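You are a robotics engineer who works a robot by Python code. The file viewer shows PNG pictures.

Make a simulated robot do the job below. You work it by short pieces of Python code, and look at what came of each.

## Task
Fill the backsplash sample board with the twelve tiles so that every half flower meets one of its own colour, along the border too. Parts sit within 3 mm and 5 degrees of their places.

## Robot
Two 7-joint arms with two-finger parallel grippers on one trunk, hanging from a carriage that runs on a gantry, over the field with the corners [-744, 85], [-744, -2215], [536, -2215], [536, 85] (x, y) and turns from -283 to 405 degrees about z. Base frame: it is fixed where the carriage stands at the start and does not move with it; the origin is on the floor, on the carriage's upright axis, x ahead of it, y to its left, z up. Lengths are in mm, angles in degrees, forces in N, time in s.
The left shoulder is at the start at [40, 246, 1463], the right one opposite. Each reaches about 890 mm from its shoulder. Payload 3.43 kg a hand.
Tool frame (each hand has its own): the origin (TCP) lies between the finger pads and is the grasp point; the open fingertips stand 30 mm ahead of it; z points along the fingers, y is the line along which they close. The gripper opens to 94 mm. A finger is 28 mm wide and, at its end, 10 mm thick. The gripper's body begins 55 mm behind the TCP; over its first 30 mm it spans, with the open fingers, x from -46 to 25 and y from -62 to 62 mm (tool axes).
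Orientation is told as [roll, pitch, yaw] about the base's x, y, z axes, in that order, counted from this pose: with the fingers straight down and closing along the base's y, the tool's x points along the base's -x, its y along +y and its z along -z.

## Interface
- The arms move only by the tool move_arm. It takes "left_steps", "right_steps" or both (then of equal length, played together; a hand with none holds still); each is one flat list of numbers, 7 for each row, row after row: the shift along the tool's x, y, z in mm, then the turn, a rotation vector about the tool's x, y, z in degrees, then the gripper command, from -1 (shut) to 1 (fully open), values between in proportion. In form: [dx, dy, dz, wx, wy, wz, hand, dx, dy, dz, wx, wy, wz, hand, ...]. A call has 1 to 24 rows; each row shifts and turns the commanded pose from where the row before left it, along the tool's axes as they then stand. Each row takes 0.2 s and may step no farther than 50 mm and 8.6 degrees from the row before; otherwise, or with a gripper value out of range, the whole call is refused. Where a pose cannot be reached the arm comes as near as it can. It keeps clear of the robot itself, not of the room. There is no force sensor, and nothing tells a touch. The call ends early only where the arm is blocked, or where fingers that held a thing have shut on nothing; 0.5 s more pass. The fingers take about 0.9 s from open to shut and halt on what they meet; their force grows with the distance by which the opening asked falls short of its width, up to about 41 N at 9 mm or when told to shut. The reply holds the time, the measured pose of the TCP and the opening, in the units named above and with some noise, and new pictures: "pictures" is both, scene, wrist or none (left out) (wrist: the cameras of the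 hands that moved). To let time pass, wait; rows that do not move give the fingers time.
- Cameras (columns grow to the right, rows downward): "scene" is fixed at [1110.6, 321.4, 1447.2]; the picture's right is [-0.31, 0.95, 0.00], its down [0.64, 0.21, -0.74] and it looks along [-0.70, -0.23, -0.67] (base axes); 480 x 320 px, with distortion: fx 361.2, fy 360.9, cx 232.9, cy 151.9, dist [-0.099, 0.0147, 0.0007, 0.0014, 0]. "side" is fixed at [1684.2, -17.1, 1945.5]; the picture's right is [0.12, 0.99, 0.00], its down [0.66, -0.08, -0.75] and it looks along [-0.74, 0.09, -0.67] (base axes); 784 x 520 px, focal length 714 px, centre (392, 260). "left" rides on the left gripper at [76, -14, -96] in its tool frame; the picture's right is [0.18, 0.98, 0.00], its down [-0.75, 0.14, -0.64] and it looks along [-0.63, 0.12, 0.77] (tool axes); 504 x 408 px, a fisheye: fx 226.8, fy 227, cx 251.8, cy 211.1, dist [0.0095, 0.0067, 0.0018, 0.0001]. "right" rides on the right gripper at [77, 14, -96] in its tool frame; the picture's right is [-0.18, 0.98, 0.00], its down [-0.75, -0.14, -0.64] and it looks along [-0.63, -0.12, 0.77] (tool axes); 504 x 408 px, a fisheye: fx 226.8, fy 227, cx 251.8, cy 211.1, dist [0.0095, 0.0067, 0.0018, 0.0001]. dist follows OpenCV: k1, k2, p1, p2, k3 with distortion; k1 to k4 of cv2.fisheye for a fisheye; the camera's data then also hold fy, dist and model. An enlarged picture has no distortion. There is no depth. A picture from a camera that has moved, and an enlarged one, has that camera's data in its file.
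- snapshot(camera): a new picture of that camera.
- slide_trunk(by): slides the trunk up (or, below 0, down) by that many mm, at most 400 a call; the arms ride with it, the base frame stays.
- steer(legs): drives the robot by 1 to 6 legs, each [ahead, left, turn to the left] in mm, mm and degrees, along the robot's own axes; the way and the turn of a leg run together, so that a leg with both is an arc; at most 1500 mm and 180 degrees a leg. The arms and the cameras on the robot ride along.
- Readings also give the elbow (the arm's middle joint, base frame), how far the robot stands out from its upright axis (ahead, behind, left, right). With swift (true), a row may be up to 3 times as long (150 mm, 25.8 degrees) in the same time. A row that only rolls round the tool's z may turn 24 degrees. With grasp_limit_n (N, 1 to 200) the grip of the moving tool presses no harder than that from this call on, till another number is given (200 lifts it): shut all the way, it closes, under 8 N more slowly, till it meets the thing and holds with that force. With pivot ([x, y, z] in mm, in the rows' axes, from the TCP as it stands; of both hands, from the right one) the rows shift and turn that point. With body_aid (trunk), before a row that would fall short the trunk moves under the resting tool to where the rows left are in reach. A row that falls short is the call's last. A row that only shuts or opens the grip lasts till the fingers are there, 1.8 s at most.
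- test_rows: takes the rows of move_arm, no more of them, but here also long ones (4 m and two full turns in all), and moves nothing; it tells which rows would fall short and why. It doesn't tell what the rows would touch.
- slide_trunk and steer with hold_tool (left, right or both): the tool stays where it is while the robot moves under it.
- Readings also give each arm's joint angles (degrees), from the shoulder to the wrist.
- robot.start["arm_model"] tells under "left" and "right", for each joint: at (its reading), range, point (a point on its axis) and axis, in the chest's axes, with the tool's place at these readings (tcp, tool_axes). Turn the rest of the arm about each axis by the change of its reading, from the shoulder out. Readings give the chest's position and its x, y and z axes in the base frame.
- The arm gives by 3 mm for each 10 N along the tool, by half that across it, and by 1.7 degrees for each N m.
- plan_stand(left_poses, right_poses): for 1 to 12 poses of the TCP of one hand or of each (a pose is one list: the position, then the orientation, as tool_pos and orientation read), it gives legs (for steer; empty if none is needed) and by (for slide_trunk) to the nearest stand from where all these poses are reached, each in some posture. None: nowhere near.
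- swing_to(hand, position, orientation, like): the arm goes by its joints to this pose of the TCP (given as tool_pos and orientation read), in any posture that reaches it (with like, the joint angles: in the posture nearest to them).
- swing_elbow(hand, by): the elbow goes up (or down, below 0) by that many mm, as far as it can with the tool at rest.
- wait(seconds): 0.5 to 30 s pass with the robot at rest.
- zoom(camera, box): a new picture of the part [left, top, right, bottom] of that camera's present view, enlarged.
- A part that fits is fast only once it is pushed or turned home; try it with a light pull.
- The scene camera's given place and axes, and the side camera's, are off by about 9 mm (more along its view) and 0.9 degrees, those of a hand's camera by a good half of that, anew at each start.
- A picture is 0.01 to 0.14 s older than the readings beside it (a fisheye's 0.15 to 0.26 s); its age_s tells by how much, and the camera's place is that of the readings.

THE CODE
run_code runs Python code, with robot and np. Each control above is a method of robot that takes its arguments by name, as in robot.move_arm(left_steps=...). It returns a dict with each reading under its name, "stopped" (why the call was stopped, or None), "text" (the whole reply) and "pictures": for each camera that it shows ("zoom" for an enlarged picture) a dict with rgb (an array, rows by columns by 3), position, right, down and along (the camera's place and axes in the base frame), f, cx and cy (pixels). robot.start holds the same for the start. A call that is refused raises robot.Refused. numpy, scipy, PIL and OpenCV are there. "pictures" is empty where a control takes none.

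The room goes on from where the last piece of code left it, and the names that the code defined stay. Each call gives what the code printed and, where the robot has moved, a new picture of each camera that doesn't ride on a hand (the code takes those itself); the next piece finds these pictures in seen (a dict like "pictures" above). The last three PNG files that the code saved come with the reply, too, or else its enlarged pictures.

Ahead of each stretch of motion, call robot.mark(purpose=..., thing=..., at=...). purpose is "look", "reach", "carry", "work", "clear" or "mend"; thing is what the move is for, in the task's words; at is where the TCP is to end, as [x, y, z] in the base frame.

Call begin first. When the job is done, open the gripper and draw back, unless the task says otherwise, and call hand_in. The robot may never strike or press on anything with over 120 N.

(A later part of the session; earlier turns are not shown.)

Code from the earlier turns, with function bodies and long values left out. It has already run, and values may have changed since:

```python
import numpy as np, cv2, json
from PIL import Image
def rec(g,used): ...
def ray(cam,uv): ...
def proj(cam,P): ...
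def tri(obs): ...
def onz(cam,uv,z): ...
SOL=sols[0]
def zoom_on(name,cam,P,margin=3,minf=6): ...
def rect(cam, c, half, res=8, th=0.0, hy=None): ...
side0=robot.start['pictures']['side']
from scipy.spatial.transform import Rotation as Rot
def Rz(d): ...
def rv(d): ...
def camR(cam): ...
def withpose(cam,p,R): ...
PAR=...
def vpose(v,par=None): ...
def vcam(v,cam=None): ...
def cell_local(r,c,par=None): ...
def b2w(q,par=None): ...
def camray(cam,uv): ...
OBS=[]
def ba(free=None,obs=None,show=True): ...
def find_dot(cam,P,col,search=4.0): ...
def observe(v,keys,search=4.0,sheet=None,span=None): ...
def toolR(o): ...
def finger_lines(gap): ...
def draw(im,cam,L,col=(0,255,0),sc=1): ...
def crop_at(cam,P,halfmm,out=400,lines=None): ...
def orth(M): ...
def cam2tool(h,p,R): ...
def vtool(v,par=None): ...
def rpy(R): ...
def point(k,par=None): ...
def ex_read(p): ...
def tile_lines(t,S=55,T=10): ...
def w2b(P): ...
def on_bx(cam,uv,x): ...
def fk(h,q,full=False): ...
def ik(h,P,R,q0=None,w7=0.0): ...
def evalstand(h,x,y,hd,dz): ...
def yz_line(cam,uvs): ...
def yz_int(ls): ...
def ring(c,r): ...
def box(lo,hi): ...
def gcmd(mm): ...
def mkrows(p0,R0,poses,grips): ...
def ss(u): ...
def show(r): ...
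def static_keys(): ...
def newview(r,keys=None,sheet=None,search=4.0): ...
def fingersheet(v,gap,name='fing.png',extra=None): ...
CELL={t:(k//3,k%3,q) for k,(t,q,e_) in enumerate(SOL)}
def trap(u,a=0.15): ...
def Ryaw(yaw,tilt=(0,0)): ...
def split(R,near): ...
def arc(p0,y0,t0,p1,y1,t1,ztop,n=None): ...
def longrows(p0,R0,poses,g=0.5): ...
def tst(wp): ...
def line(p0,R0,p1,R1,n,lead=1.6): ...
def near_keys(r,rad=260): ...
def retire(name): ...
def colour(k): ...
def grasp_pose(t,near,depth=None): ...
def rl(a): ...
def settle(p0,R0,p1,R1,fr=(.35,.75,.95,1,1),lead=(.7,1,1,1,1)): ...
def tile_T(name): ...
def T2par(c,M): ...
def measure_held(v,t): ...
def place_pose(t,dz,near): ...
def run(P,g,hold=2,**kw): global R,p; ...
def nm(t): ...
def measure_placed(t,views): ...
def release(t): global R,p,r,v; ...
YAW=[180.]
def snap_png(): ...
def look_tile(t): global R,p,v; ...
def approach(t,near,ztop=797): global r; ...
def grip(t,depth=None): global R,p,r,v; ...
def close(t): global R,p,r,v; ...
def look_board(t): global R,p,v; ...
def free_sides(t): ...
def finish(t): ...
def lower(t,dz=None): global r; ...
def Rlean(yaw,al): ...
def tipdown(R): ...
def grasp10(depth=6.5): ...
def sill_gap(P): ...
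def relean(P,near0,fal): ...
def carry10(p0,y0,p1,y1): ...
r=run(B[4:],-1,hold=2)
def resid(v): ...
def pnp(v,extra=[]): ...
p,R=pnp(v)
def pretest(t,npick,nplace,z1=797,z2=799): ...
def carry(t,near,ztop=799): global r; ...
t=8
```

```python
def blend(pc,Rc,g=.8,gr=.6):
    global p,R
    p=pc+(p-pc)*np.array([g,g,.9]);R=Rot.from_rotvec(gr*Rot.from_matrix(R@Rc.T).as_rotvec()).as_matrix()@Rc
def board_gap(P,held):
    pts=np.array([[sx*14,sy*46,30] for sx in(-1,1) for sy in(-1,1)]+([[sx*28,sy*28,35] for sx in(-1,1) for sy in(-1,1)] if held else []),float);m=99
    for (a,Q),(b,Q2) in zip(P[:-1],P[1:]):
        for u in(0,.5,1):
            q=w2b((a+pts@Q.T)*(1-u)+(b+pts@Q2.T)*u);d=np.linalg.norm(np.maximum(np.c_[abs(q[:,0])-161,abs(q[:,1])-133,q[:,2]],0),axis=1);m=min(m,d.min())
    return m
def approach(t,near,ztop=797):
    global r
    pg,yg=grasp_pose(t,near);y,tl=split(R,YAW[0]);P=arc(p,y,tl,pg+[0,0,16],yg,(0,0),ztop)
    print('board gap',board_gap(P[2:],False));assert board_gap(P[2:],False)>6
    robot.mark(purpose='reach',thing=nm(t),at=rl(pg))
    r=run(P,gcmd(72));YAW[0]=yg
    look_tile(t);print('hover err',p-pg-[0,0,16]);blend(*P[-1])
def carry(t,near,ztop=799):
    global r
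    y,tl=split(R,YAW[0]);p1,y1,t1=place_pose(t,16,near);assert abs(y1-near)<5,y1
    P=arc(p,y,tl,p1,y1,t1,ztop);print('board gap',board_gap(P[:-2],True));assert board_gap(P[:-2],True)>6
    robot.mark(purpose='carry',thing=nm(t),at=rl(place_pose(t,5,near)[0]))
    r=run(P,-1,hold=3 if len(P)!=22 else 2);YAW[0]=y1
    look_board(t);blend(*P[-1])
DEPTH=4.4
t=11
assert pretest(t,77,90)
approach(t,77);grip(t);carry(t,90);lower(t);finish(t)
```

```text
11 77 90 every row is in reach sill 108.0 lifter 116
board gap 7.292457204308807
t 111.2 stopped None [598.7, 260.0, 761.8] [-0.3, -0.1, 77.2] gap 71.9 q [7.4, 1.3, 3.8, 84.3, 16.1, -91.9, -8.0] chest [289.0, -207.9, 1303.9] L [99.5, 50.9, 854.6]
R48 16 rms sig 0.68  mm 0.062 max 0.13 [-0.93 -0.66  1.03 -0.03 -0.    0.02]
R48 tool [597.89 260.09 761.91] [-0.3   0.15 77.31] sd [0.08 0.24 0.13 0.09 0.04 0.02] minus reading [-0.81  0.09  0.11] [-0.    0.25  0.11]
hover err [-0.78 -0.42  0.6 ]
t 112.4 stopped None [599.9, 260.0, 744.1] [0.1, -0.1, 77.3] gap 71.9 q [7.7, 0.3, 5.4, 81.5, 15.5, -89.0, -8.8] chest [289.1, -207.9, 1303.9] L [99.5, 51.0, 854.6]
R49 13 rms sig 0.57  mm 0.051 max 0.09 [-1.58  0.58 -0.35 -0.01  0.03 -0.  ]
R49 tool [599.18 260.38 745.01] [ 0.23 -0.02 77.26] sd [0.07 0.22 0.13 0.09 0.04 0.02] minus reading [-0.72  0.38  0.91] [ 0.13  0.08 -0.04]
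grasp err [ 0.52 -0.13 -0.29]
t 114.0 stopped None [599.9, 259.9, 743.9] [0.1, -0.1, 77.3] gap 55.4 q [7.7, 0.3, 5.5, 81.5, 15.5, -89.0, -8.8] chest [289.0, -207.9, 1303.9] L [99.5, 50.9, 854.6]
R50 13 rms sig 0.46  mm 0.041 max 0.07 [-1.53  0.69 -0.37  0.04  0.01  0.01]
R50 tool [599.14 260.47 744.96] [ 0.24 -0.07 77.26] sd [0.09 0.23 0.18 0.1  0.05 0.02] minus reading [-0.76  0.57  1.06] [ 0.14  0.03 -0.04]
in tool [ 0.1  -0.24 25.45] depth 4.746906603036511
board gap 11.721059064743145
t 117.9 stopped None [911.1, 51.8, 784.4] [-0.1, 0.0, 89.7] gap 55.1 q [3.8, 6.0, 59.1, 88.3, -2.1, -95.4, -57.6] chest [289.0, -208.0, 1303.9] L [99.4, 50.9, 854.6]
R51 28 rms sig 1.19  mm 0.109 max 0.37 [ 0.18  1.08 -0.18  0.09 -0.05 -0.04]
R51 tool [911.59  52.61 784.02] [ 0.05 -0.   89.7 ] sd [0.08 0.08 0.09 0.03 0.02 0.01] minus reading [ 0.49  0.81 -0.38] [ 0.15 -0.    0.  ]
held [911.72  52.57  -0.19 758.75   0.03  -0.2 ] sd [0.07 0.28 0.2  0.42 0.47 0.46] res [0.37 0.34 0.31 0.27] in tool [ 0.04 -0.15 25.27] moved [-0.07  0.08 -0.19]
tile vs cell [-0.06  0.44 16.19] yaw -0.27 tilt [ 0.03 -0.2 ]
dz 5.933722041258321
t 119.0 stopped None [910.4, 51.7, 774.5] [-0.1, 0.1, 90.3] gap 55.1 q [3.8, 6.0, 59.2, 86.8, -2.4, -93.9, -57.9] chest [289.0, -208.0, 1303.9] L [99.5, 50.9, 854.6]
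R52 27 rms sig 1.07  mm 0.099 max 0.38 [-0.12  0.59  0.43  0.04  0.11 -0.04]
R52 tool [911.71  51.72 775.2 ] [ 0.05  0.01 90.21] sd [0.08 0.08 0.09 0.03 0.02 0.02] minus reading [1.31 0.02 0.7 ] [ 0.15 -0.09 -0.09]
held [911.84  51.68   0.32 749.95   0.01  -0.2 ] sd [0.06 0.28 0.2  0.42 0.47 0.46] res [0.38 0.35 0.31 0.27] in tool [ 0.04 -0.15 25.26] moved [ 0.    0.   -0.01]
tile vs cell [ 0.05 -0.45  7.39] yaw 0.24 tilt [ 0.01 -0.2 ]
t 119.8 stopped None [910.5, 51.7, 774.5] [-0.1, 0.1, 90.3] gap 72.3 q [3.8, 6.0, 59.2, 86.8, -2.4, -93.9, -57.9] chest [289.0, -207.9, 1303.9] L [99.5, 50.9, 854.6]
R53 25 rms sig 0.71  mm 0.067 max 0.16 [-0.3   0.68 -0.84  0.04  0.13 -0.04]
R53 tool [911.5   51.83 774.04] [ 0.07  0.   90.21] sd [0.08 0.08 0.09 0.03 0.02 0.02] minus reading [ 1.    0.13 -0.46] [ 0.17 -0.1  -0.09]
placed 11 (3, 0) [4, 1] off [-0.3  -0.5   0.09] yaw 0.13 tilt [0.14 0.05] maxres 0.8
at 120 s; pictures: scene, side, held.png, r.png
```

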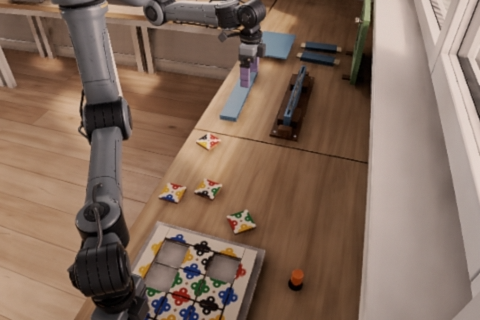

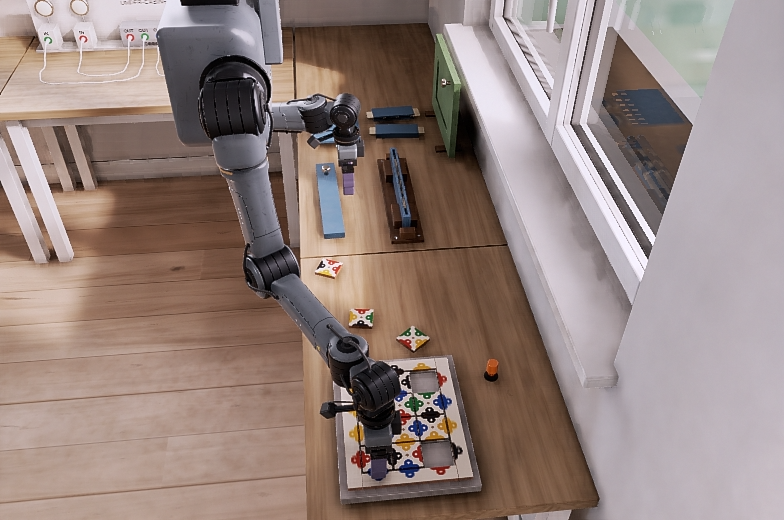

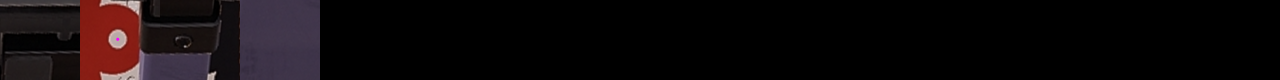

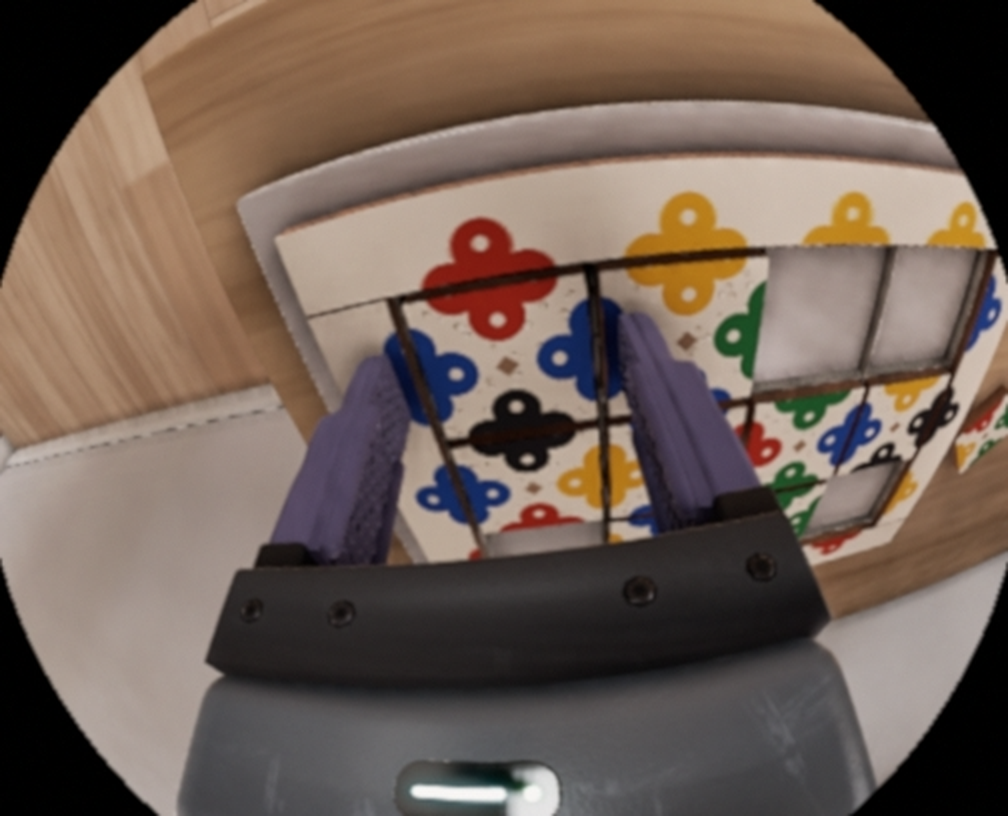

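```python
t=7
assert pretest(t,129,0,z1=800)
approach(t,129,800);grip(t);carry(t,0);lower(t);finish(t)
for a in((4,-1,180),(4,89,-90),(4,179,0),(3,-9,-90),(3,81,0),(0,65,-90)): pretest(*a)
```

```text
7 129 0 every row is in reach sill 201.0 lifter 191
board gap 13.999583244068084
t 123.4 stopped None [586.6, 168.5, 760.9] [-0.1, 0.3, 129.5] gap 72.3 q [-8.4, -1.4, 9.2, 101.5, -7.0, -93.0, -42.4] chest [289.1, -207.9, 1303.8] L [99.6, 50.9, 854.6]
R54 12 rms sig 0.56  mm 0.049 max 0.09 [-0.93  1.57 -0.93 -0.22 -0.03 -0.01]
R54 tool [586.49 168.65 760.39] [ -0.07   0.46 129.41] sd [0.15 0.13 0.06 0.05 0.05 0.02] minus reading [-0.11  0.15 -0.51] [ 0.03  0.16 -0.09]
hover err [ 0.86  0.32 -0.92]
t 124.7 stopped None [585.9, 168.4, 745.7] [-0.3, -0.2, 129.4] gap 72.3 q [-8.6, -1.3, 9.0, 99.2, -7.0, -90.1, -42.2] chest [289.1, -207.9, 1303.8] L [99.5, 51.0, 854.6]
R55 11 rms sig 0.52  mm 0.045 max 0.07 [-0.89  0.94 -0.05 -0.12 -0.01 -0.03]
R55 tool [585.35 168.65 744.98] [ -0.2    0.01 129.39] sd [0.14 0.13 0.06 0.06 0.05 0.02] minus reading [-0.55  0.25 -0.72] [ 0.1   0.21 -0.01]
grasp err [-0.28  0.31 -0.32]
t 126.2 stopped None [585.9, 168.3, 745.5] [-0.3, -0.2, 129.4] gap 55.5 q [-8.6, -1.4, 9.1, 99.1, -7.0, -90.1, -42.3] chest [289.1, -207.9, 1303.8] L [99.6, 50.9, 854.6]
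R56 11 rms sig 0.34  mm 0.030 max 0.04 [-0.82  0.67 -0.02  0.02  0.   -0.02]
R56 tool [585.43 168.4  745.11] [ -0.25  -0.12 129.4 ] sd [0.26 0.19 0.08 0.1  0.09 0.02] minus reading [-0.47  0.1  -0.39] [ 0.05  0.08 -0.  ]
in tool [ 0.03 -0.24 25.6 ] depth 4.5957627799436835
board gap 11.820037431562127
t 130.9 stopped None [790.2, 51.1, 784.7] [0.0, 0.0, 0.0] gap 55.3 q [-9.4, -1.3, 36.1, 104.5, 36.5, -97.5, 17.2] chest [289.0, -207.9, 1303.8] L [99.5, 51.0, 854.6]
R57 31 rms sig 1.06  mm 0.096 max 0.33 [-0.84  0.47  0.5   0.1   0.02 -0.07]
R57 tool [791.37  51.4  783.82] [ 0.06 -0.03 -0.12] sd [0.08 0.08 0.08 0.02 0.03 0.01] minus reading [ 1.17  0.3  -0.88] [ 0.06 -0.03 -0.12]
held [791.29  51.26 -89.99 758.34   0.27  -0.  ] sd [0.28 0.06 0.2  0.42 0.46 0.47] res [0.3  0.39 0.35 0.43] in tool [ 0.09 -0.17 25.48] moved [ 0.06  0.08 -0.13]
tile vs cell [-0.38 -0.7  15.78] yaw -0.07 tilt [ 0.27 -0.  ]
dz 5.7221225893635825
t 132.0 stopped None [791.1, 51.5, 774.5] [0.0, 0.0, 0.0] gap 55.3 q [-8.4, -2.1, 37.0, 102.7, 36.2, -95.7, 16.3] chest [289.0, -207.9, 1303.8] L [99.5, 50.9, 854.6]
R58 26 rms sig 0.78  mm 0.071 max 0.14 [ 0.23  0.78  0.9   0.03 -0.05 -0.07]
R58 tool [791.91  52.67 774.18] [ 0.04  0.   -0.06] sd [0.09 0.08 0.08 0.03 0.04 0.01] minus reading [ 0.81  1.17 -0.32] [ 0.04  0.   -0.06]
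held [791.83  52.52 -89.93 748.69   0.27   0.02] sd [0.28 0.06 0.2  0.42 0.46 0.47] res [0.31 0.41 0.37 0.46] in tool [ 0.08 -0.17 25.49] moved [-0.01 -0.    0.01]
tile vs cell [0.15 0.55 6.13] yaw -0.01 tilt [0.27 0.02]
t 132.8 stopped None [790.9, 51.4, 774.4] [0.0, 0.0, 0.0] gap 72.3 q [-8.5, -2.1, 37.0, 102.7, 36.2, -95.7, 16.3] chest [289.1, -207.9, 1303.8] L [99.6, 50.9, 854.6]
R59 26 rms sig 0.79  mm 0.071 max 0.15 [-0.09  0.67  0.    0.07 -0.09 -0.06]
R59 tool [791.44  52.52 773.33] [ 0.08 -0.03 -0.06] sd [0.08 0.08 0.08 0.03 0.03 0.01] minus reading [ 0.54  1.12 -1.07] [ 0.08 -0.03 -0.06]
placed 7 (1, 0) [4, 4] off [-0.38  0.33  0.04] yaw 0.00 tilt [0.03 0.07] maxres 0.7
4 -1 180 every row is in reach sill 317.0 lifter 277
4 89 -90 every row is in reach sill 317.0 lifter 277
4 179 0 every row is in reach sill 317.0 lifter 277
3 -9 -90 every row is in reach sill 197.0 lifter 158
3 81 0 every row is in reach sill 197.0 lifter 158
0 65 -90 every row is in reach sill 197.0 lifter 211
at 133 s; pictures: scene, side, held.png, r.png
```

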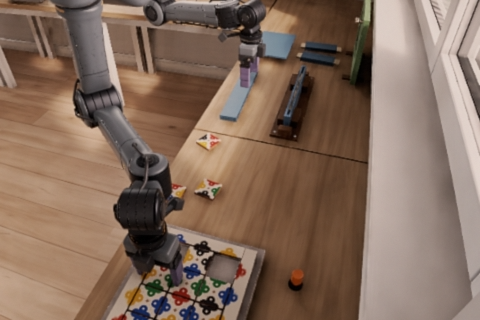

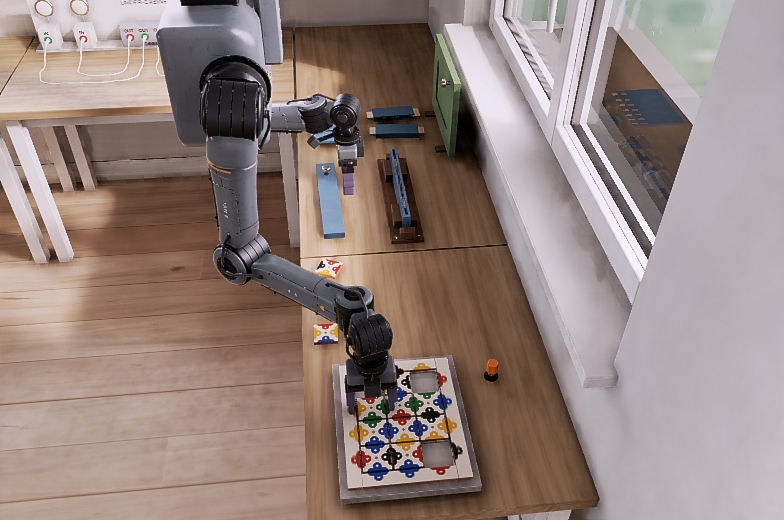

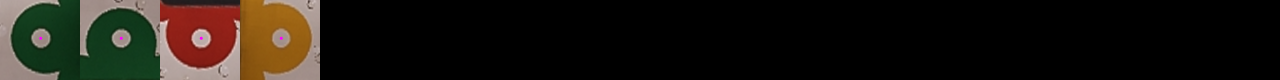

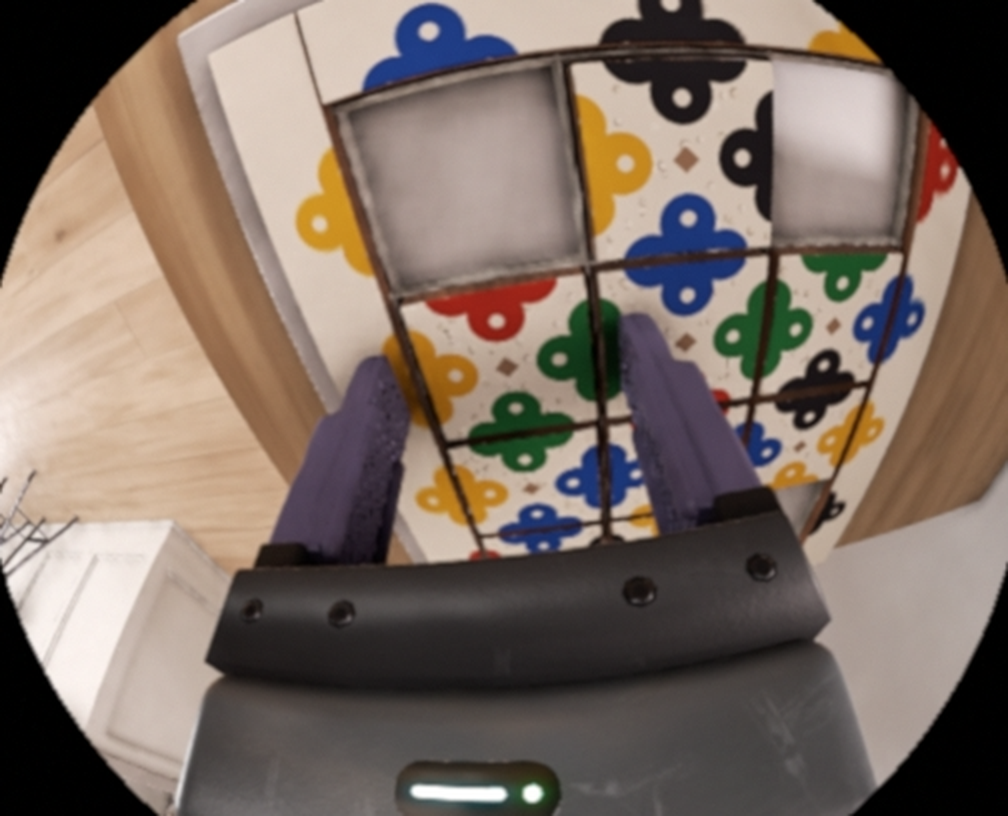

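```python
t=4
approach(t,-1);grip(t);carry(t,180,797);lower(t);finish(t)
for a in((0,155,0),(3,171,90)): pretest(*a)
```

```text
board gap 17.928734791631882
t 135.8 stopped None [548.4, -32.8, 763.1] [-0.3, 0.1, -1.0] gap 72.3 q [-40.8, -2.9, -6.0, 124.2, 44.9, -81.4, 48.5] chest [289.1, -208.0, 1303.7] L [99.6, 50.9, 854.6]
R60 10 rms sig 0.69  mm 0.061 max 0.14 [ 0.15  0.07  0.   -0.05 -0.02 -0.03]
R60 tool [549.29 -33.2  762.8 ] [-0.2   0.04 -1.08] sd [0.2  0.26 0.12 0.08 0.07 0.03] minus reading [ 0.89 -0.4  -0.3 ] [ 0.1  -0.06 -0.08]
hover err [ 0.29 -0.04  1.49]
t 136.9 stopped None [548.0, -33.0, 744.9] [-0.3, 0.2, -1.0] gap 72.3 q [-40.0, -8.5, -2.1, 120.9, 41.6, -78.1, 45.5] chest [289.0, -208.0, 1303.7] L [99.5, 50.9, 854.6]
R61 8 rms sig 0.68  mm 0.060 max 0.13 [-0.41  0.4   2.13  0.04 -0.18 -0.08]
R61 tool [548.74 -32.7  746.41] [-0.17  0.04 -1.07] sd [0.46 0.44 0.26 0.16 0.2  0.08] minus reading [0.74 0.3  1.51] [ 0.13 -0.16 -0.07]
grasp err [-0.26  0.46  1.11]
t 138.4 stopped None [548.0, -32.9, 744.8] [-0.3, 0.1, -1.0] gap 55.4 q [-40.0, -8.4, -2.2, 120.9, 41.7, -78.1, 45.6] chest [289.0, -207.9, 1303.7] L [99.6, 50.9, 854.6]
R62 8 rms sig 0.62  mm 0.054 max 0.10 [-0.22  0.02  0.87 -0.04 -0.04 -0.04]
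R62 tool [548.69 -33.06 744.96] [-0.25  0.13 -1.02] sd [0.53 0.45 0.44 0.18 0.23 0.15] minus reading [ 0.69 -0.16  0.16] [ 0.05  0.03 -0.02]
in tool [-0.52 -0.26 25.46] depth 4.742497801138896
board gap 11.017689396476612
t 144.4 stopped None [732.1, 51.2, 784.6] [-0.2, -0.1, 179.5] gap 55.6 q [-10.9, -12.7, 44.2, 112.3, -11.6, -95.7, -124.2] chest [289.0, -208.0, 1303.9] L [99.5, 50.9, 854.6]
R63 27 rms sig 0.89  mm 0.080 max 0.21 [-0.74 -0.12 -0.4   0.06  0.08 -0.  ]
R63 tool [732.83  50.61 784.13] [ -0.21   0.01 179.42] sd [0.11 0.1  0.1  0.04 0.04 0.02] minus reading [ 0.73 -0.59 -0.47] [-0.01  0.11 -0.08]
held [732.32  50.84 179.59 758.91  -0.05   0.14] sd [0.29 0.07 0.2  0.42 0.45 0.47] res [0.38 0.47 0.32 0.42] in tool [-0.52 -0.14 25.22] moved [ 0.    0.13 -0.24]
tile vs cell [ 0.7  -1.04 16.35] yaw -0.49 tilt [-0.05  0.14]
dz 5.977720240340275
t 145.5 stopped None [731.2, 51.6, 774.7] [-0.1, -0.1, 180.0] gap 55.6 q [-11.2, -12.3, 43.8, 110.6, -11.9, -94.1, -123.9] chest [289.1, -207.9, 1303.9] L [99.6, 51.0, 854.6]
R64 24 rms sig 0.60  mm 0.053 max 0.10 [ 0.6  -0.49  0.88 -0.07  0.02 -0.12]
R64 tool [731.17  51.52 774.42] [ -0.08  -0.08 179.94] sd [0.11 0.09 0.09 0.04 0.04 0.02] minus reading [-0.03 -0.08 -0.28] [ 0.02  0.02 -0.06]
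held [ 730.59   51.72 -179.89  749.1    -0.19    0.19] sd [0.29 0.07 0.2  0.42 0.46 0.47] res [0.4  0.49 0.34 0.44] in tool [-0.55 -0.16 25.31] moved [-0.03 -0.03  0.09]
tile vs cell [-1.03 -0.16  6.54] yaw 0.03 tilt [-0.19  0.19]
Traceback (most recent call last):
  File "code47", line 3, in <module>
    approach(t,-1);grip(t);carry(t,180,797);lower(t);finish(t)
                                            ~~~~~^^^
  File "code35", line 9, in lower
    if np.abs(d[:2]).max()>0.9 or abs(dy)>0.9: raise RuntimeError('off centre')
                                               ^^^^^^^^^^^^^^^^^^^^^^^^^^^^^^^^
RuntimeError: off centre
at 146 s; pictures: scene, side, r.png, held.png
```

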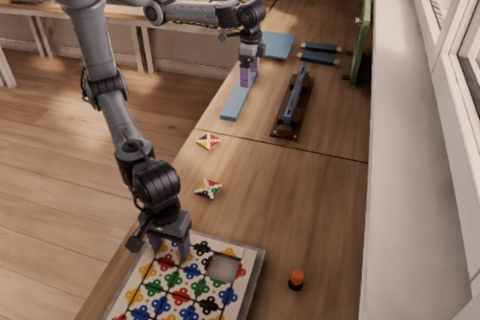

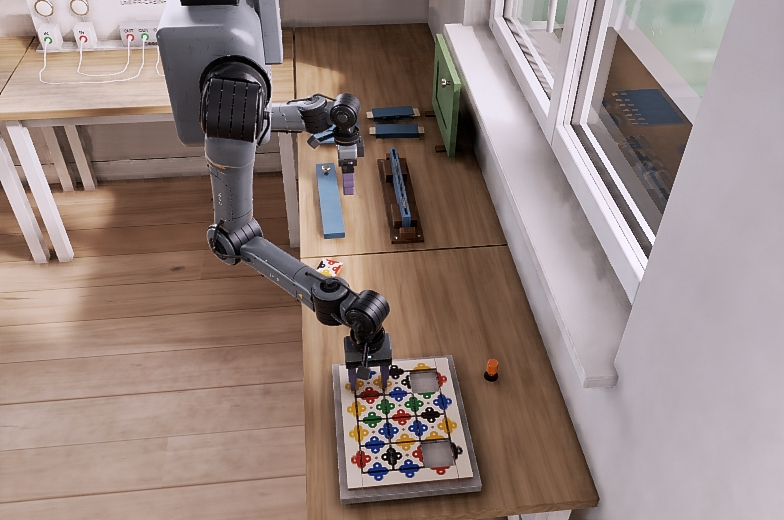

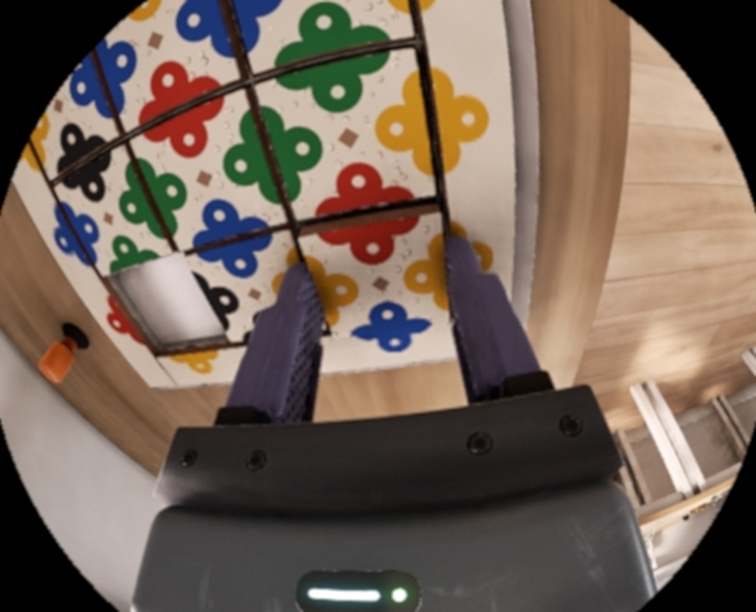

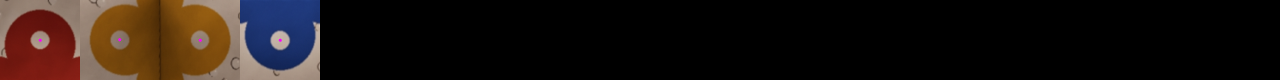

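```python
r=run([(p+np.array([0.85,0.1,0]),R)],-1,hold=1);d,dy=look_board(t)
assert np.abs(d[:2]).max()<1.0
finish(t)
for a in((0,155,0),(3,171,90)): pretest(*a)
```

```text
t 146.2 stopped None [732.4, 52.1, 774.4] [-0.1, -0.1, 180.0] gap 55.6 q [-11.0, -12.3, 43.9, 110.5, -11.9, -94.1, -124.0] chest [289.0, -208.0, 1303.9] L [99.5, 50.9, 854.6]
R65 25 rms sig 0.71  mm 0.063 max 0.14 [ 0.58  1.02  0.16 -0.04  0.1   0.05]
R65 tool [732.61  52.02 774.26] [ -0.13  -0.05 179.93] sd [0.1  0.09 0.09 0.04 0.04 0.02] minus reading [ 0.21 -0.08 -0.14] [-0.03  0.05 -0.07]
held [ 732.04   52.25 -179.9   748.95   -0.14    0.15] sd [0.29 0.07 0.2  0.42 0.46 0.47] res [0.4  0.49 0.34 0.45] in tool [-0.54 -0.17 25.31] moved [ 0.   -0.   -0.01]
tile vs cell [0.42 0.37 6.4 ] yaw 0.02 tilt [-0.14  0.15]
t 147.0 stopped None [732.4, 52.0, 774.2] [-0.1, -0.1, 180.0] gap 72.3 q [-11.1, -12.3, 43.8, 110.5, -11.9, -94.1, -124.0] chest [289.1, -207.9, 1303.9] L [99.5, 50.9, 854.6]
R66 25 rms sig 0.72  mm 0.063 max 0.13 [ 0.64  1.1  -0.01 -0.02  0.1   0.05]
R66 tool [732.67  52.12 773.99] [ -0.14  -0.05 179.94] sd [0.1  0.09 0.09 0.04 0.04 0.02] minus reading [ 0.27  0.12 -0.21] [-0.04  0.05 -0.06]
placed 4 (0, 0) [4, 3] off [ 0.34  0.49 -0.11] yaw 0.03 tilt [-0.03  0.07] maxres 0.5
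0 155 0 every row is in reach sill 197.0 lifter 211
3 171 90 every row is in reach sill 197.0 lifter 158
at 147 s; pictures: scene, side, held.png, r.png
```

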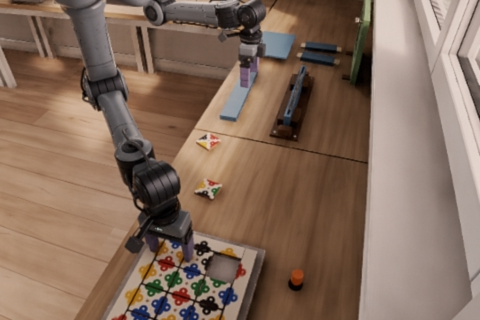

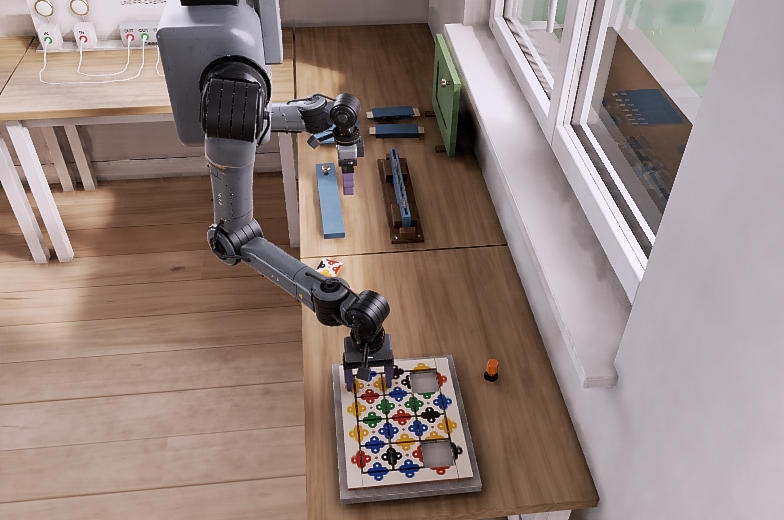

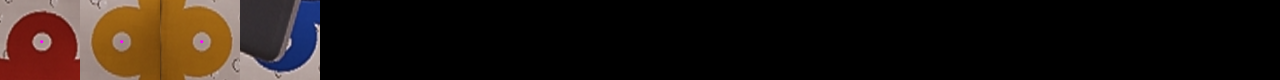

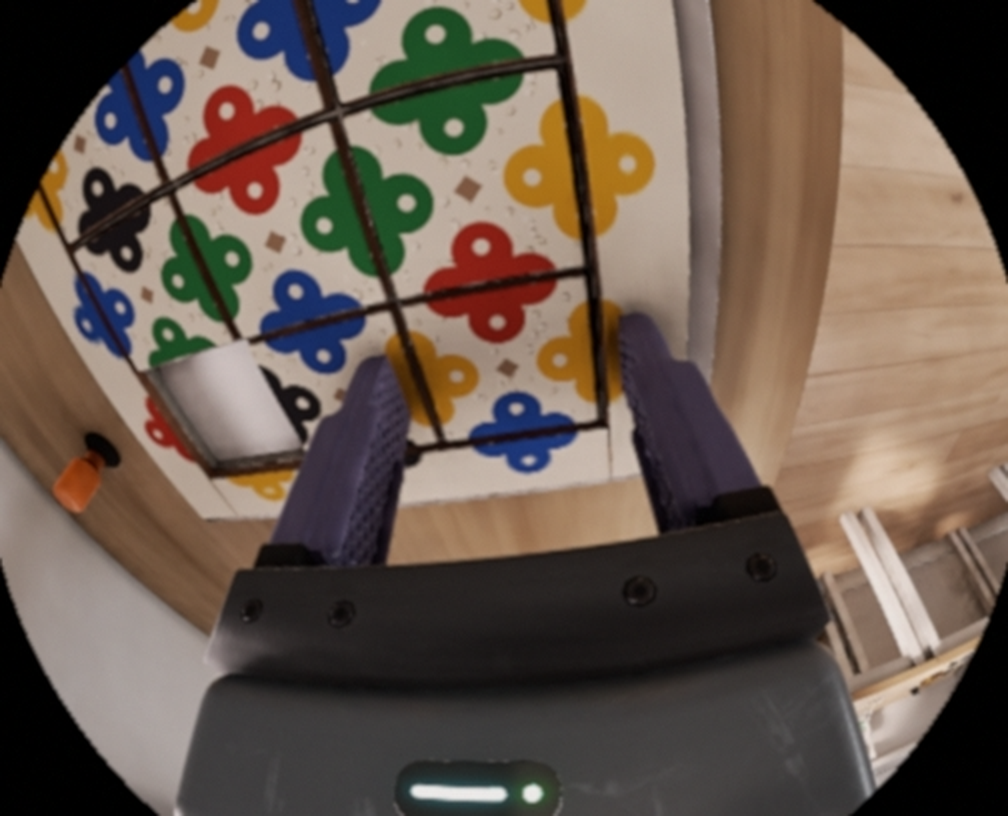

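```python
t=0
approach(t,155);grip(t);carry(t,0);lower(t);finish(t)
for a in((3,-9,-90),(3,81,0)): pretest(*a)
```

```text
board gap 18.05692962177602
t 151.5 stopped None [321.3, -15.6, 760.9] [0.2, 0.1, 155.3] gap 72.3 q [-11.9, 18.3, -55.8, 112.6, 8.6, -91.2, -16.7] chest [289.0, -208.0, 1303.7] L [99.5, 50.9, 854.6]
R67 4 rms sig 0.42  mm 0.037 max 0.05 [-0.41  0.15  0.08  0.01  0.    0.34]
R67 tool [321.33 -17.07 761.35] [  0.1    0.38 155.58] sd [0.7  0.76 0.67 0.29 0.29 0.16] minus reading [ 0.03 -1.47  0.45] [-0.1   0.28  0.28]
hover err [-0.07 -1.4   0.05]
t 152.6 stopped None [321.6, -16.6, 744.3] [-0.3, 0.0, 155.2] gap 72.3 q [-11.9, 18.1, -55.8, 109.9, 8.5, -88.2, -16.6] chest [289.1, -207.9, 1303.7] L [99.6, 51.0, 854.6]
R68 4 rms sig 0.39  mm 0.034 max 0.04 [-0.78 -0.55  0.87 -0.05  0.04  0.07]
R68 tool [321.48 -16.71 745.83] [ -0.17  -0.01 155.16] sd [0.61 0.66 0.64 0.28 0.28 0.16] minus reading [-0.12 -0.11  1.53] [ 0.13 -0.01 -0.04]
grasp err [ 0.08 -1.05  0.52]
t 154.2 stopped None [322.2, -16.9, 745.3] [-0.3, 0.0, 155.2] gap 55.5 q [-11.9, 18.1, -55.9, 110.0, 8.5, -88.3, -16.5] chest [289.1, -207.9, 1303.7] L [99.6, 50.9, 854.6]
R69 4 rms sig 0.35  mm 0.030 max 0.04 [ 0.    0.    0.6  -0.03 -0.02  0.  ]
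R69 tool [322.45 -15.88 745.12] [ -0.2    0.1  155.15] sd [2.   2.   0.64 0.3  0.3  0.4 ] minus reading [ 0.25  1.02 -0.18] [ 0.1   0.1  -0.05]
in tool [-0.41 -0.15 25.61] depth 4.585756077804554
board gap 11.829553995214383
t 160.0 stopped None [909.9, 171.8, 782.1] [0.1, 0.5, 0.0] gap 55.3 q [20.0, 15.3, 38.6, 64.2, 49.0, -89.1, -0.7] chest [289.0, -208.0, 1303.8] L [99.5, 50.9, 854.6]
R70 29 rms sig 0.75  mm 0.067 max 0.12 [-0.26  0.52  0.86  0.09 -0.14 -0.1 ]
R70 tool [910.64 172.76 781.73] [ 0.14  0.53 -0.06] sd [0.11 0.1  0.09 0.04 0.04 0.02] minus reading [ 0.74  0.96 -0.37] [ 0.04  0.03 -0.06]
held [910.95 172.6  179.98 755.93   0.33   0.46] sd [0.28 0.06 0.2  0.43 0.46 0.47] res [0.37 0.28 0.4  0.33] in tool [-0.55 -0.22 25.79] moved [-0.14 -0.08  0.17]
tile vs cell [-0.67  0.36 13.38] yaw -0.10 tilt [0.33 0.46]
dz 5.411318515117507
t 161.1 stopped None [910.9, 172.5, 773.6] [-0.3, -0.1, 0.0] gap 55.3 q [20.4, 14.8, 39.5, 62.8, 48.2, -86.8, -0.5] chest [289.0, -207.9, 1303.8] L [99.5, 51.0, 854.6]
R71 29 rms sig 0.91  mm 0.079 max 0.19 [-0.2  -0.16 -0.42  0.08  0.04 -0.03]
R71 tool [911.06 172.1  773.1 ] [-0.21 -0.05 -0.07] sd [0.1  0.09 0.09 0.04 0.04 0.02] minus reading [ 0.16 -0.4  -0.5 ] [ 0.09  0.05 -0.07]
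held [911.59 171.8  179.97 747.4   -0.03  -0.1 ] sd [0.29 0.07 0.2  0.42 0.46 0.47] res [0.4  0.3  0.43 0.34] in tool [-0.51 -0.2  25.7 ] moved [ 0.04  0.02 -0.09]
tile vs cell [-0.03 -0.44  4.84] yaw -0.11 tilt [-0.03 -0.1 ]
t 161.9 stopped None [910.9, 172.5, 773.6] [-0.2, -0.1, 0.0] gap 72.3 q [20.4, 14.8, 39.5, 62.9, 48.2, -86.8, -0.5] chest [289.1, -207.9, 1303.8] L [99.6, 51.0, 854.6]
R72 29 rms sig 0.82  mm 0.072 max 0.15 [-0.23 -0.11 -0.52  0.1   0.   -0.04]
R72 tool [911.07 172.19 773.01] [-0.13 -0.07 -0.07] sd [0.1  0.09 0.09 0.04 0.04 0.02] minus reading [ 0.17 -0.31 -0.59] [ 0.07  0.03 -0.07]
placed 0 (3, 2) [4, 3] off [-0.14 -0.31  0.14] yaw -0.10 tilt [ 0.02 -0.02] maxres 0.6
3 -9 -90 every row is in reach sill 196.0 lifter 158
3 81 0 every row is in reach sill 196.0 lifter 158
at 162 s; pictures: scene, side, held.png, r.png
```

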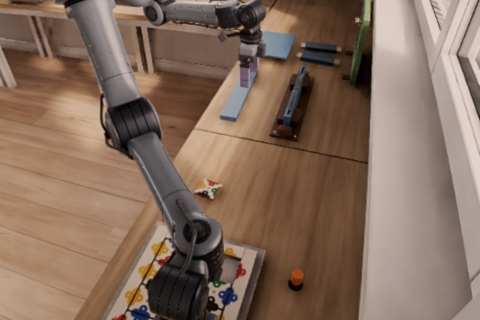

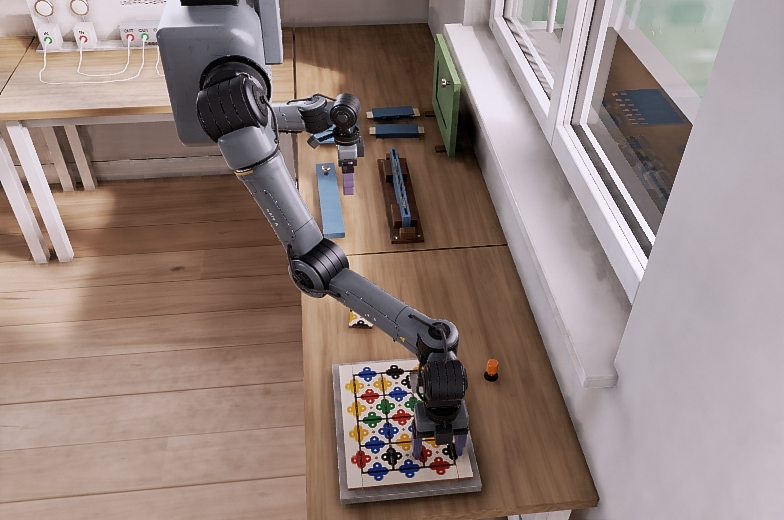

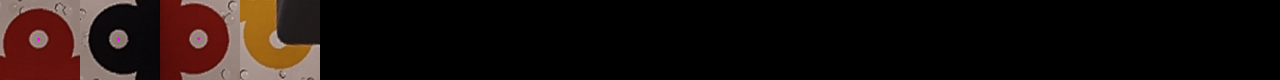

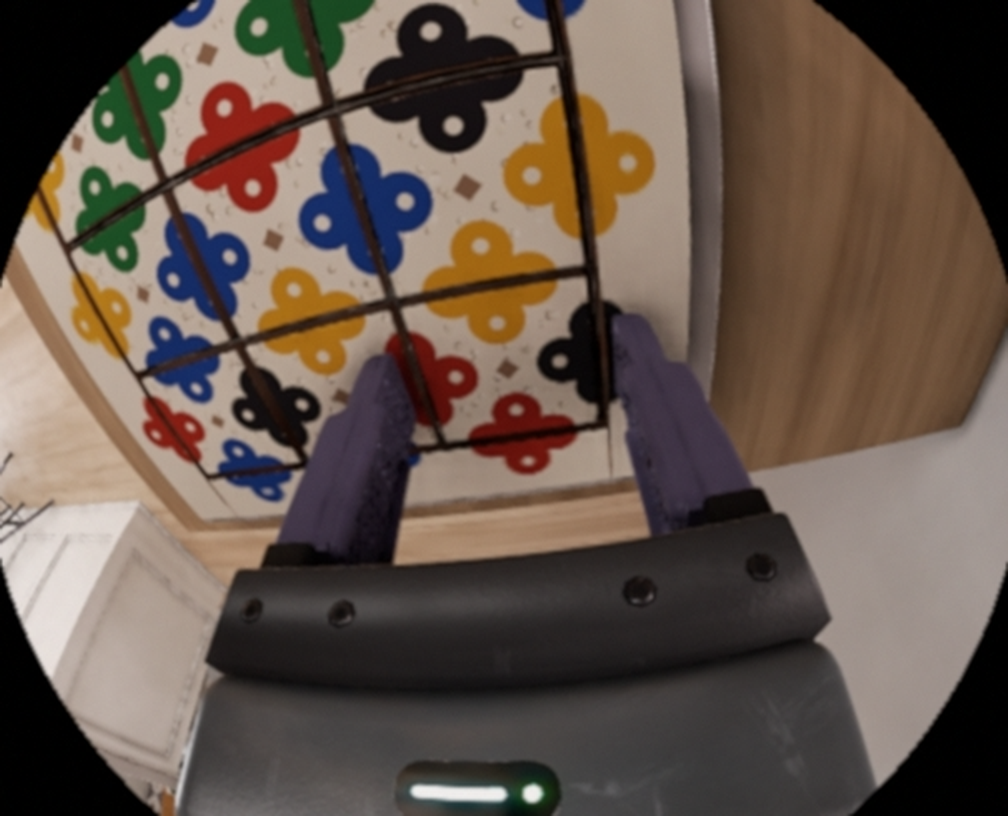

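```python
t=3
approach(t,-9);grip(t);carry(t,-90);lower(t);finish(t)
```

```text
board gap 17.792262157374807
t 166.0 stopped None [507.9, 51.5, 761.4] [-0.1, 0.1, -8.6] gap 72.3 q [-20.5, 11.5, -25.9, 113.7, 66.1, -91.0, 60.0] chest [289.2, -207.9, 1303.5] L [99.8, 50.9, 854.6]
R73 4 rms sig 0.31  mm 0.026 max 0.03 [-0.47 -0.62 -1.8  -0.02  0.16 -0.2 ]
R73 tool [507.02  51.22 760.9 ] [-0.11  0.25 -8.79] sd [0.66 0.78 0.67 0.29 0.29 0.16] minus reading [-0.88 -0.28 -0.5 ] [-0.01  0.15 -0.19]
hover err [-0.73 -2.43 -0.4 ]
t 167.3 stopped None [507.2, 55.3, 745.9] [-0.1, 0.1, -8.6] gap 72.3 q [-21.3, 5.4, -20.9, 110.5, 64.1, -87.1, 55.2] chest [289.0, -207.9, 1303.5] L [99.4, 51.0, 854.7]
R74 4 rms sig 0.31  mm 0.027 max 0.03 [ 0.2   0.51 -0.97  0.04  0.07 -0.06]
R74 tool [508.03  54.16 745.3 ] [-0.07  0.11 -8.57] sd [0.57 0.69 0.63 0.28 0.28 0.16] minus reading [ 0.83 -1.14 -0.6 ] [0.03 0.01 0.03]
grasp err [ 0.27  0.51 -0.  ]
t 168.6 stopped None [507.3, 55.2, 745.8] [-0.1, 0.1, -8.5] gap 55.5 q [-21.3, 5.4, -20.9, 110.5, 64.1, -87.1, 55.1] chest [289.0, -207.9, 1303.5] L [99.5, 51.0, 854.6]
R75 4 rms sig 0.32  mm 0.027 max 0.03 [ 0.   -0.   -0.92  0.02  0.09 -0.  ]
R75 tool [507.92  53.58 745.24] [-0.11  0.13 -8.5 ] sd [2.   2.   0.64 0.3  0.29 0.4 ] minus reading [ 0.62 -1.62 -0.56] [-0.01  0.03 -0.  ]
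in tool [ 0.2  -0.41 25.74] depth 4.4615714985643855
board gap 11.906679191839089
t 172.1 stopped None [732.1, 171.7, 785.2] [0.3, 0.1, -89.9] gap 55.2 q [2.5, 9.9, 9.8, 90.0, 65.8, -99.9, 103.5] chest [289.1, -207.9, 1304.1] L [99.6, 51.0, 854.6]
R76 23 rms sig 1.65  mm 0.152 max 0.30 [-2.08 -1.36  1.44  0.06 -0.05 -0.09]
R76 tool [731.85 171.81 785.41] [  0.4    0.09 -90.03] sd [0.11 0.13 0.15 0.05 0.03 0.02] minus reading [-0.25  0.11  0.21] [ 0.1  -0.01 -0.13]
held [731.91 172.06 -89.99 759.76  -0.09  -0.58] sd [0.06 0.28 0.2  0.42 0.47 0.46] res [0.31 0.26 0.36 0.32] in tool [ 0.21 -0.12 25.65] moved [ 0.    0.28 -0.09]
tile vs cell [ 0.45  0.07 17.2 ] yaw -0.07 tilt [-0.09 -0.58]
dz 5.548931067045402
t 173.2 stopped None [730.4, 173.0, 773.1] [0.3, 0.1, -89.9] gap 55.2 q [3.5, 7.5, 12.1, 88.0, 65.2, -96.9, 101.5] chest [289.0, -208.0, 1304.1] L [99.5, 50.9, 854.6]
R77 40 rms sig 1.06  mm 0.100 max 0.27 [-1.03  0.33  0.12 -0.11 -0.11 -0.01]
R77 tool [732.06 172.64 775.13] [  0.36   0.07 -89.93] sd [0.07 0.07 0.07 0.02 0.02 0.01] minus reading [ 1.66 -0.36  2.03] [ 0.06 -0.03 -0.03]
held [732.09 172.87 -89.9  749.42  -0.11  -0.53] sd [0.06 0.28 0.2  0.42 0.47 0.46] res [0.32 0.27 0.38 0.34] in tool [ 0.19 -0.13 25.72] moved [-0.02 -0.01  0.06]
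tile vs cell [0.64 0.87 6.86] yaw 0.02 tilt [-0.11 -0.53]
t 174.0 stopped None [730.5, 173.3, 773.1] [-0.3, -0.1, -89.9] gap 72.3 q [3.7, 7.5, 12.3, 87.7, 65.1, -97.4, 101.4] chest [289.0, -207.9, 1304.1] L [99.5, 50.9, 854.6]
R78 20 rms sig 1.52  mm 0.137 max 0.26 [-0.14  0.21 -0.51  0.05 -0.1  -0.09]
R78 tool [732.21 173.01 774.6 ] [ -0.06   0.01 -89.96] sd [0.11 0.15 0.16 0.06 0.04 0.02] minus reading [ 1.71 -0.29  1.5 ] [ 0.24  0.11 -0.06]
placed 3 (0, 2) [4, 1] off [ 0.62 -0.29  0.22] yaw -0.26 tilt [ 0.09 -0.1 ] maxres 0.4
at 174 s; pictures: scene, side, held.png, r.png
```

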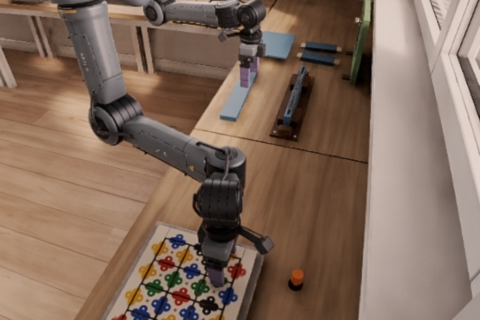

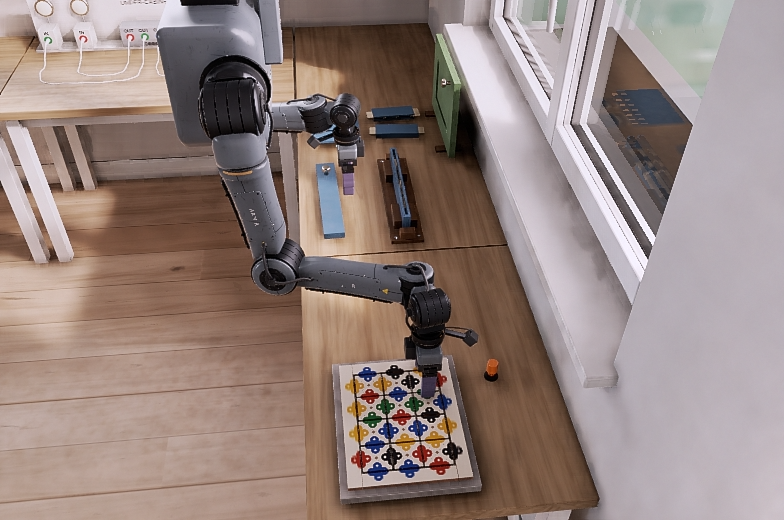

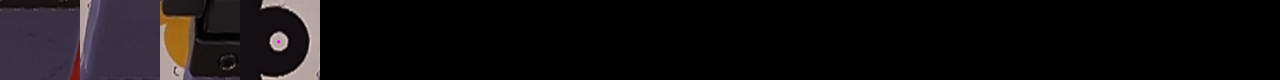

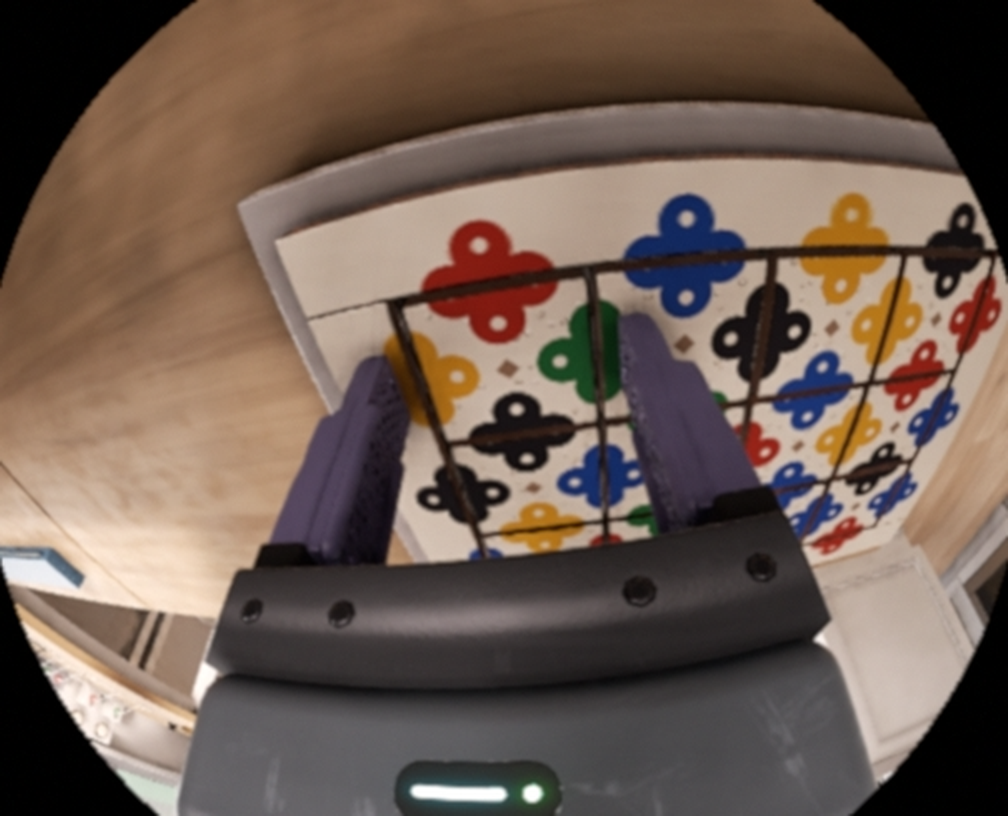

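```python
y,tl=split(R,YAW[0]);pe=np.array([580.,185,875]);n=9
P=[(np.r_[(p+(pe-p)*ss((i-1)/(n-1)))[:2],p[2]+(pe[2]-p[2])*np.sin(np.pi/2*i/n)**1.4],Ryaw(y+30*ss((i-1)/(n-1)))) for i in range(1,n+1)]
robot.mark(purpose='clear',thing='backsplash sample board',at=rl(pe))
r=run(P,[gcmd(72)]+[1.0]*(n-1),hold=1)
for w in('side','scene'):
    observe(w,[('b',i) for i in range(14)]);E=resid(w);print(w,'border moved by at most %.2f mm'%max(e for k,e in E.items() if k[0]=='b'))
print([measure_placed(t,['side','scene']) for t,q,e_ in SOL])
z=vcam('side',robot.zoom(camera='side',box=[325,350,490,500])['pictures']['zoom'])
im,_=rect(z,b2w([0,0,0]),165,3,hy=135);Image.fromarray(im).save('final.png')
a=robot.snapshot(camera='side')['pictures']['side']['rgb'];Image.fromarray(np.hstack([side0['rgb'],a])).save('before_after.png')
```

```text
t 176.2 stopped None [578.9, 185.2, 874.1] [0.2, 0.0, -60.1] gap 93.9 q [0.2, 20.0, -17.1, 112.7, 50.0, -115.1, 120.4] chest [289.0, -207.9, 1303.6] L [99.5, 51.0, 854.8]
side border moved by at most 0.04 mm
scene border moved by at most 0.09 mm
placed 4 (0, 0) [4, 4] off [0.53 0.47 0.08] yaw 0.02 tilt [-0.02  0.04] maxres 0.3
placed 1 (0, 1) [4, 4] off [ 0.44  0.15 -0.06] yaw 0.02 tilt [-0.01  0.  ] maxres 0.3
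placed 3 (0, 2) [4, 4] off [ 0.35 -0.24 -0.15] yaw -0.21 tilt [-0.05 -0.04] maxres 0.5
placed 7 (1, 0) [4, 4] off [-0.53  0.31 -0.16] yaw 0.03 tilt [-0.02  0.03] maxres 0.4
placed 5 (1, 1) [4, 4] off [-0.53  0.05 -0.29] yaw 0.24 tilt [-0.03 -0.03] maxres 0.5
placed 2 (1, 2) [4, 4] off [-0.3  -0.06 -0.15] yaw -0.46 tilt [-0.   -0.05] maxres 0.6
placed 8 (2, 0) [4, 4] off [-0.34 -0.47 -0.01] yaw 0.12 tilt [-0.    0.03] maxres 0.3
placed 6 (2, 1) [4, 3] off [-0.32  0.36 -0.06] yaw 0.37 tilt [ 0.05 -0.09] maxres 0.3
placed 10 (2, 2) [4, 1] off [ 0.09 -0.09 -0.19] yaw -0.09 tilt [-0.03  0.01] maxres 0.3
placed 11 (3, 0) [4, 0] off [-0.07 -0.56  0.23] yaw 0.08 tilt [-0.01 -0.1 ] maxres 0.2
placed 9 (3, 1) [4, 0] off [-0.62  0.42 -0.39] yaw 0.22 tilt [-0.01 -0.03] maxres 0.2
placed 0 (3, 2) [4, 0] off [-0.07 -0.38  0.26] yaw -0.05 tilt [-0.05 -0.01] maxres 0.2
[np.True_, np.True_, np.True_, np.True_, np.True_, np.True_, np.True_, np.True_, np.True_, np.True_, np.True_, np.True_]
at 176 s; pictures: scene, side, held.png, final.png, before_after.png
```

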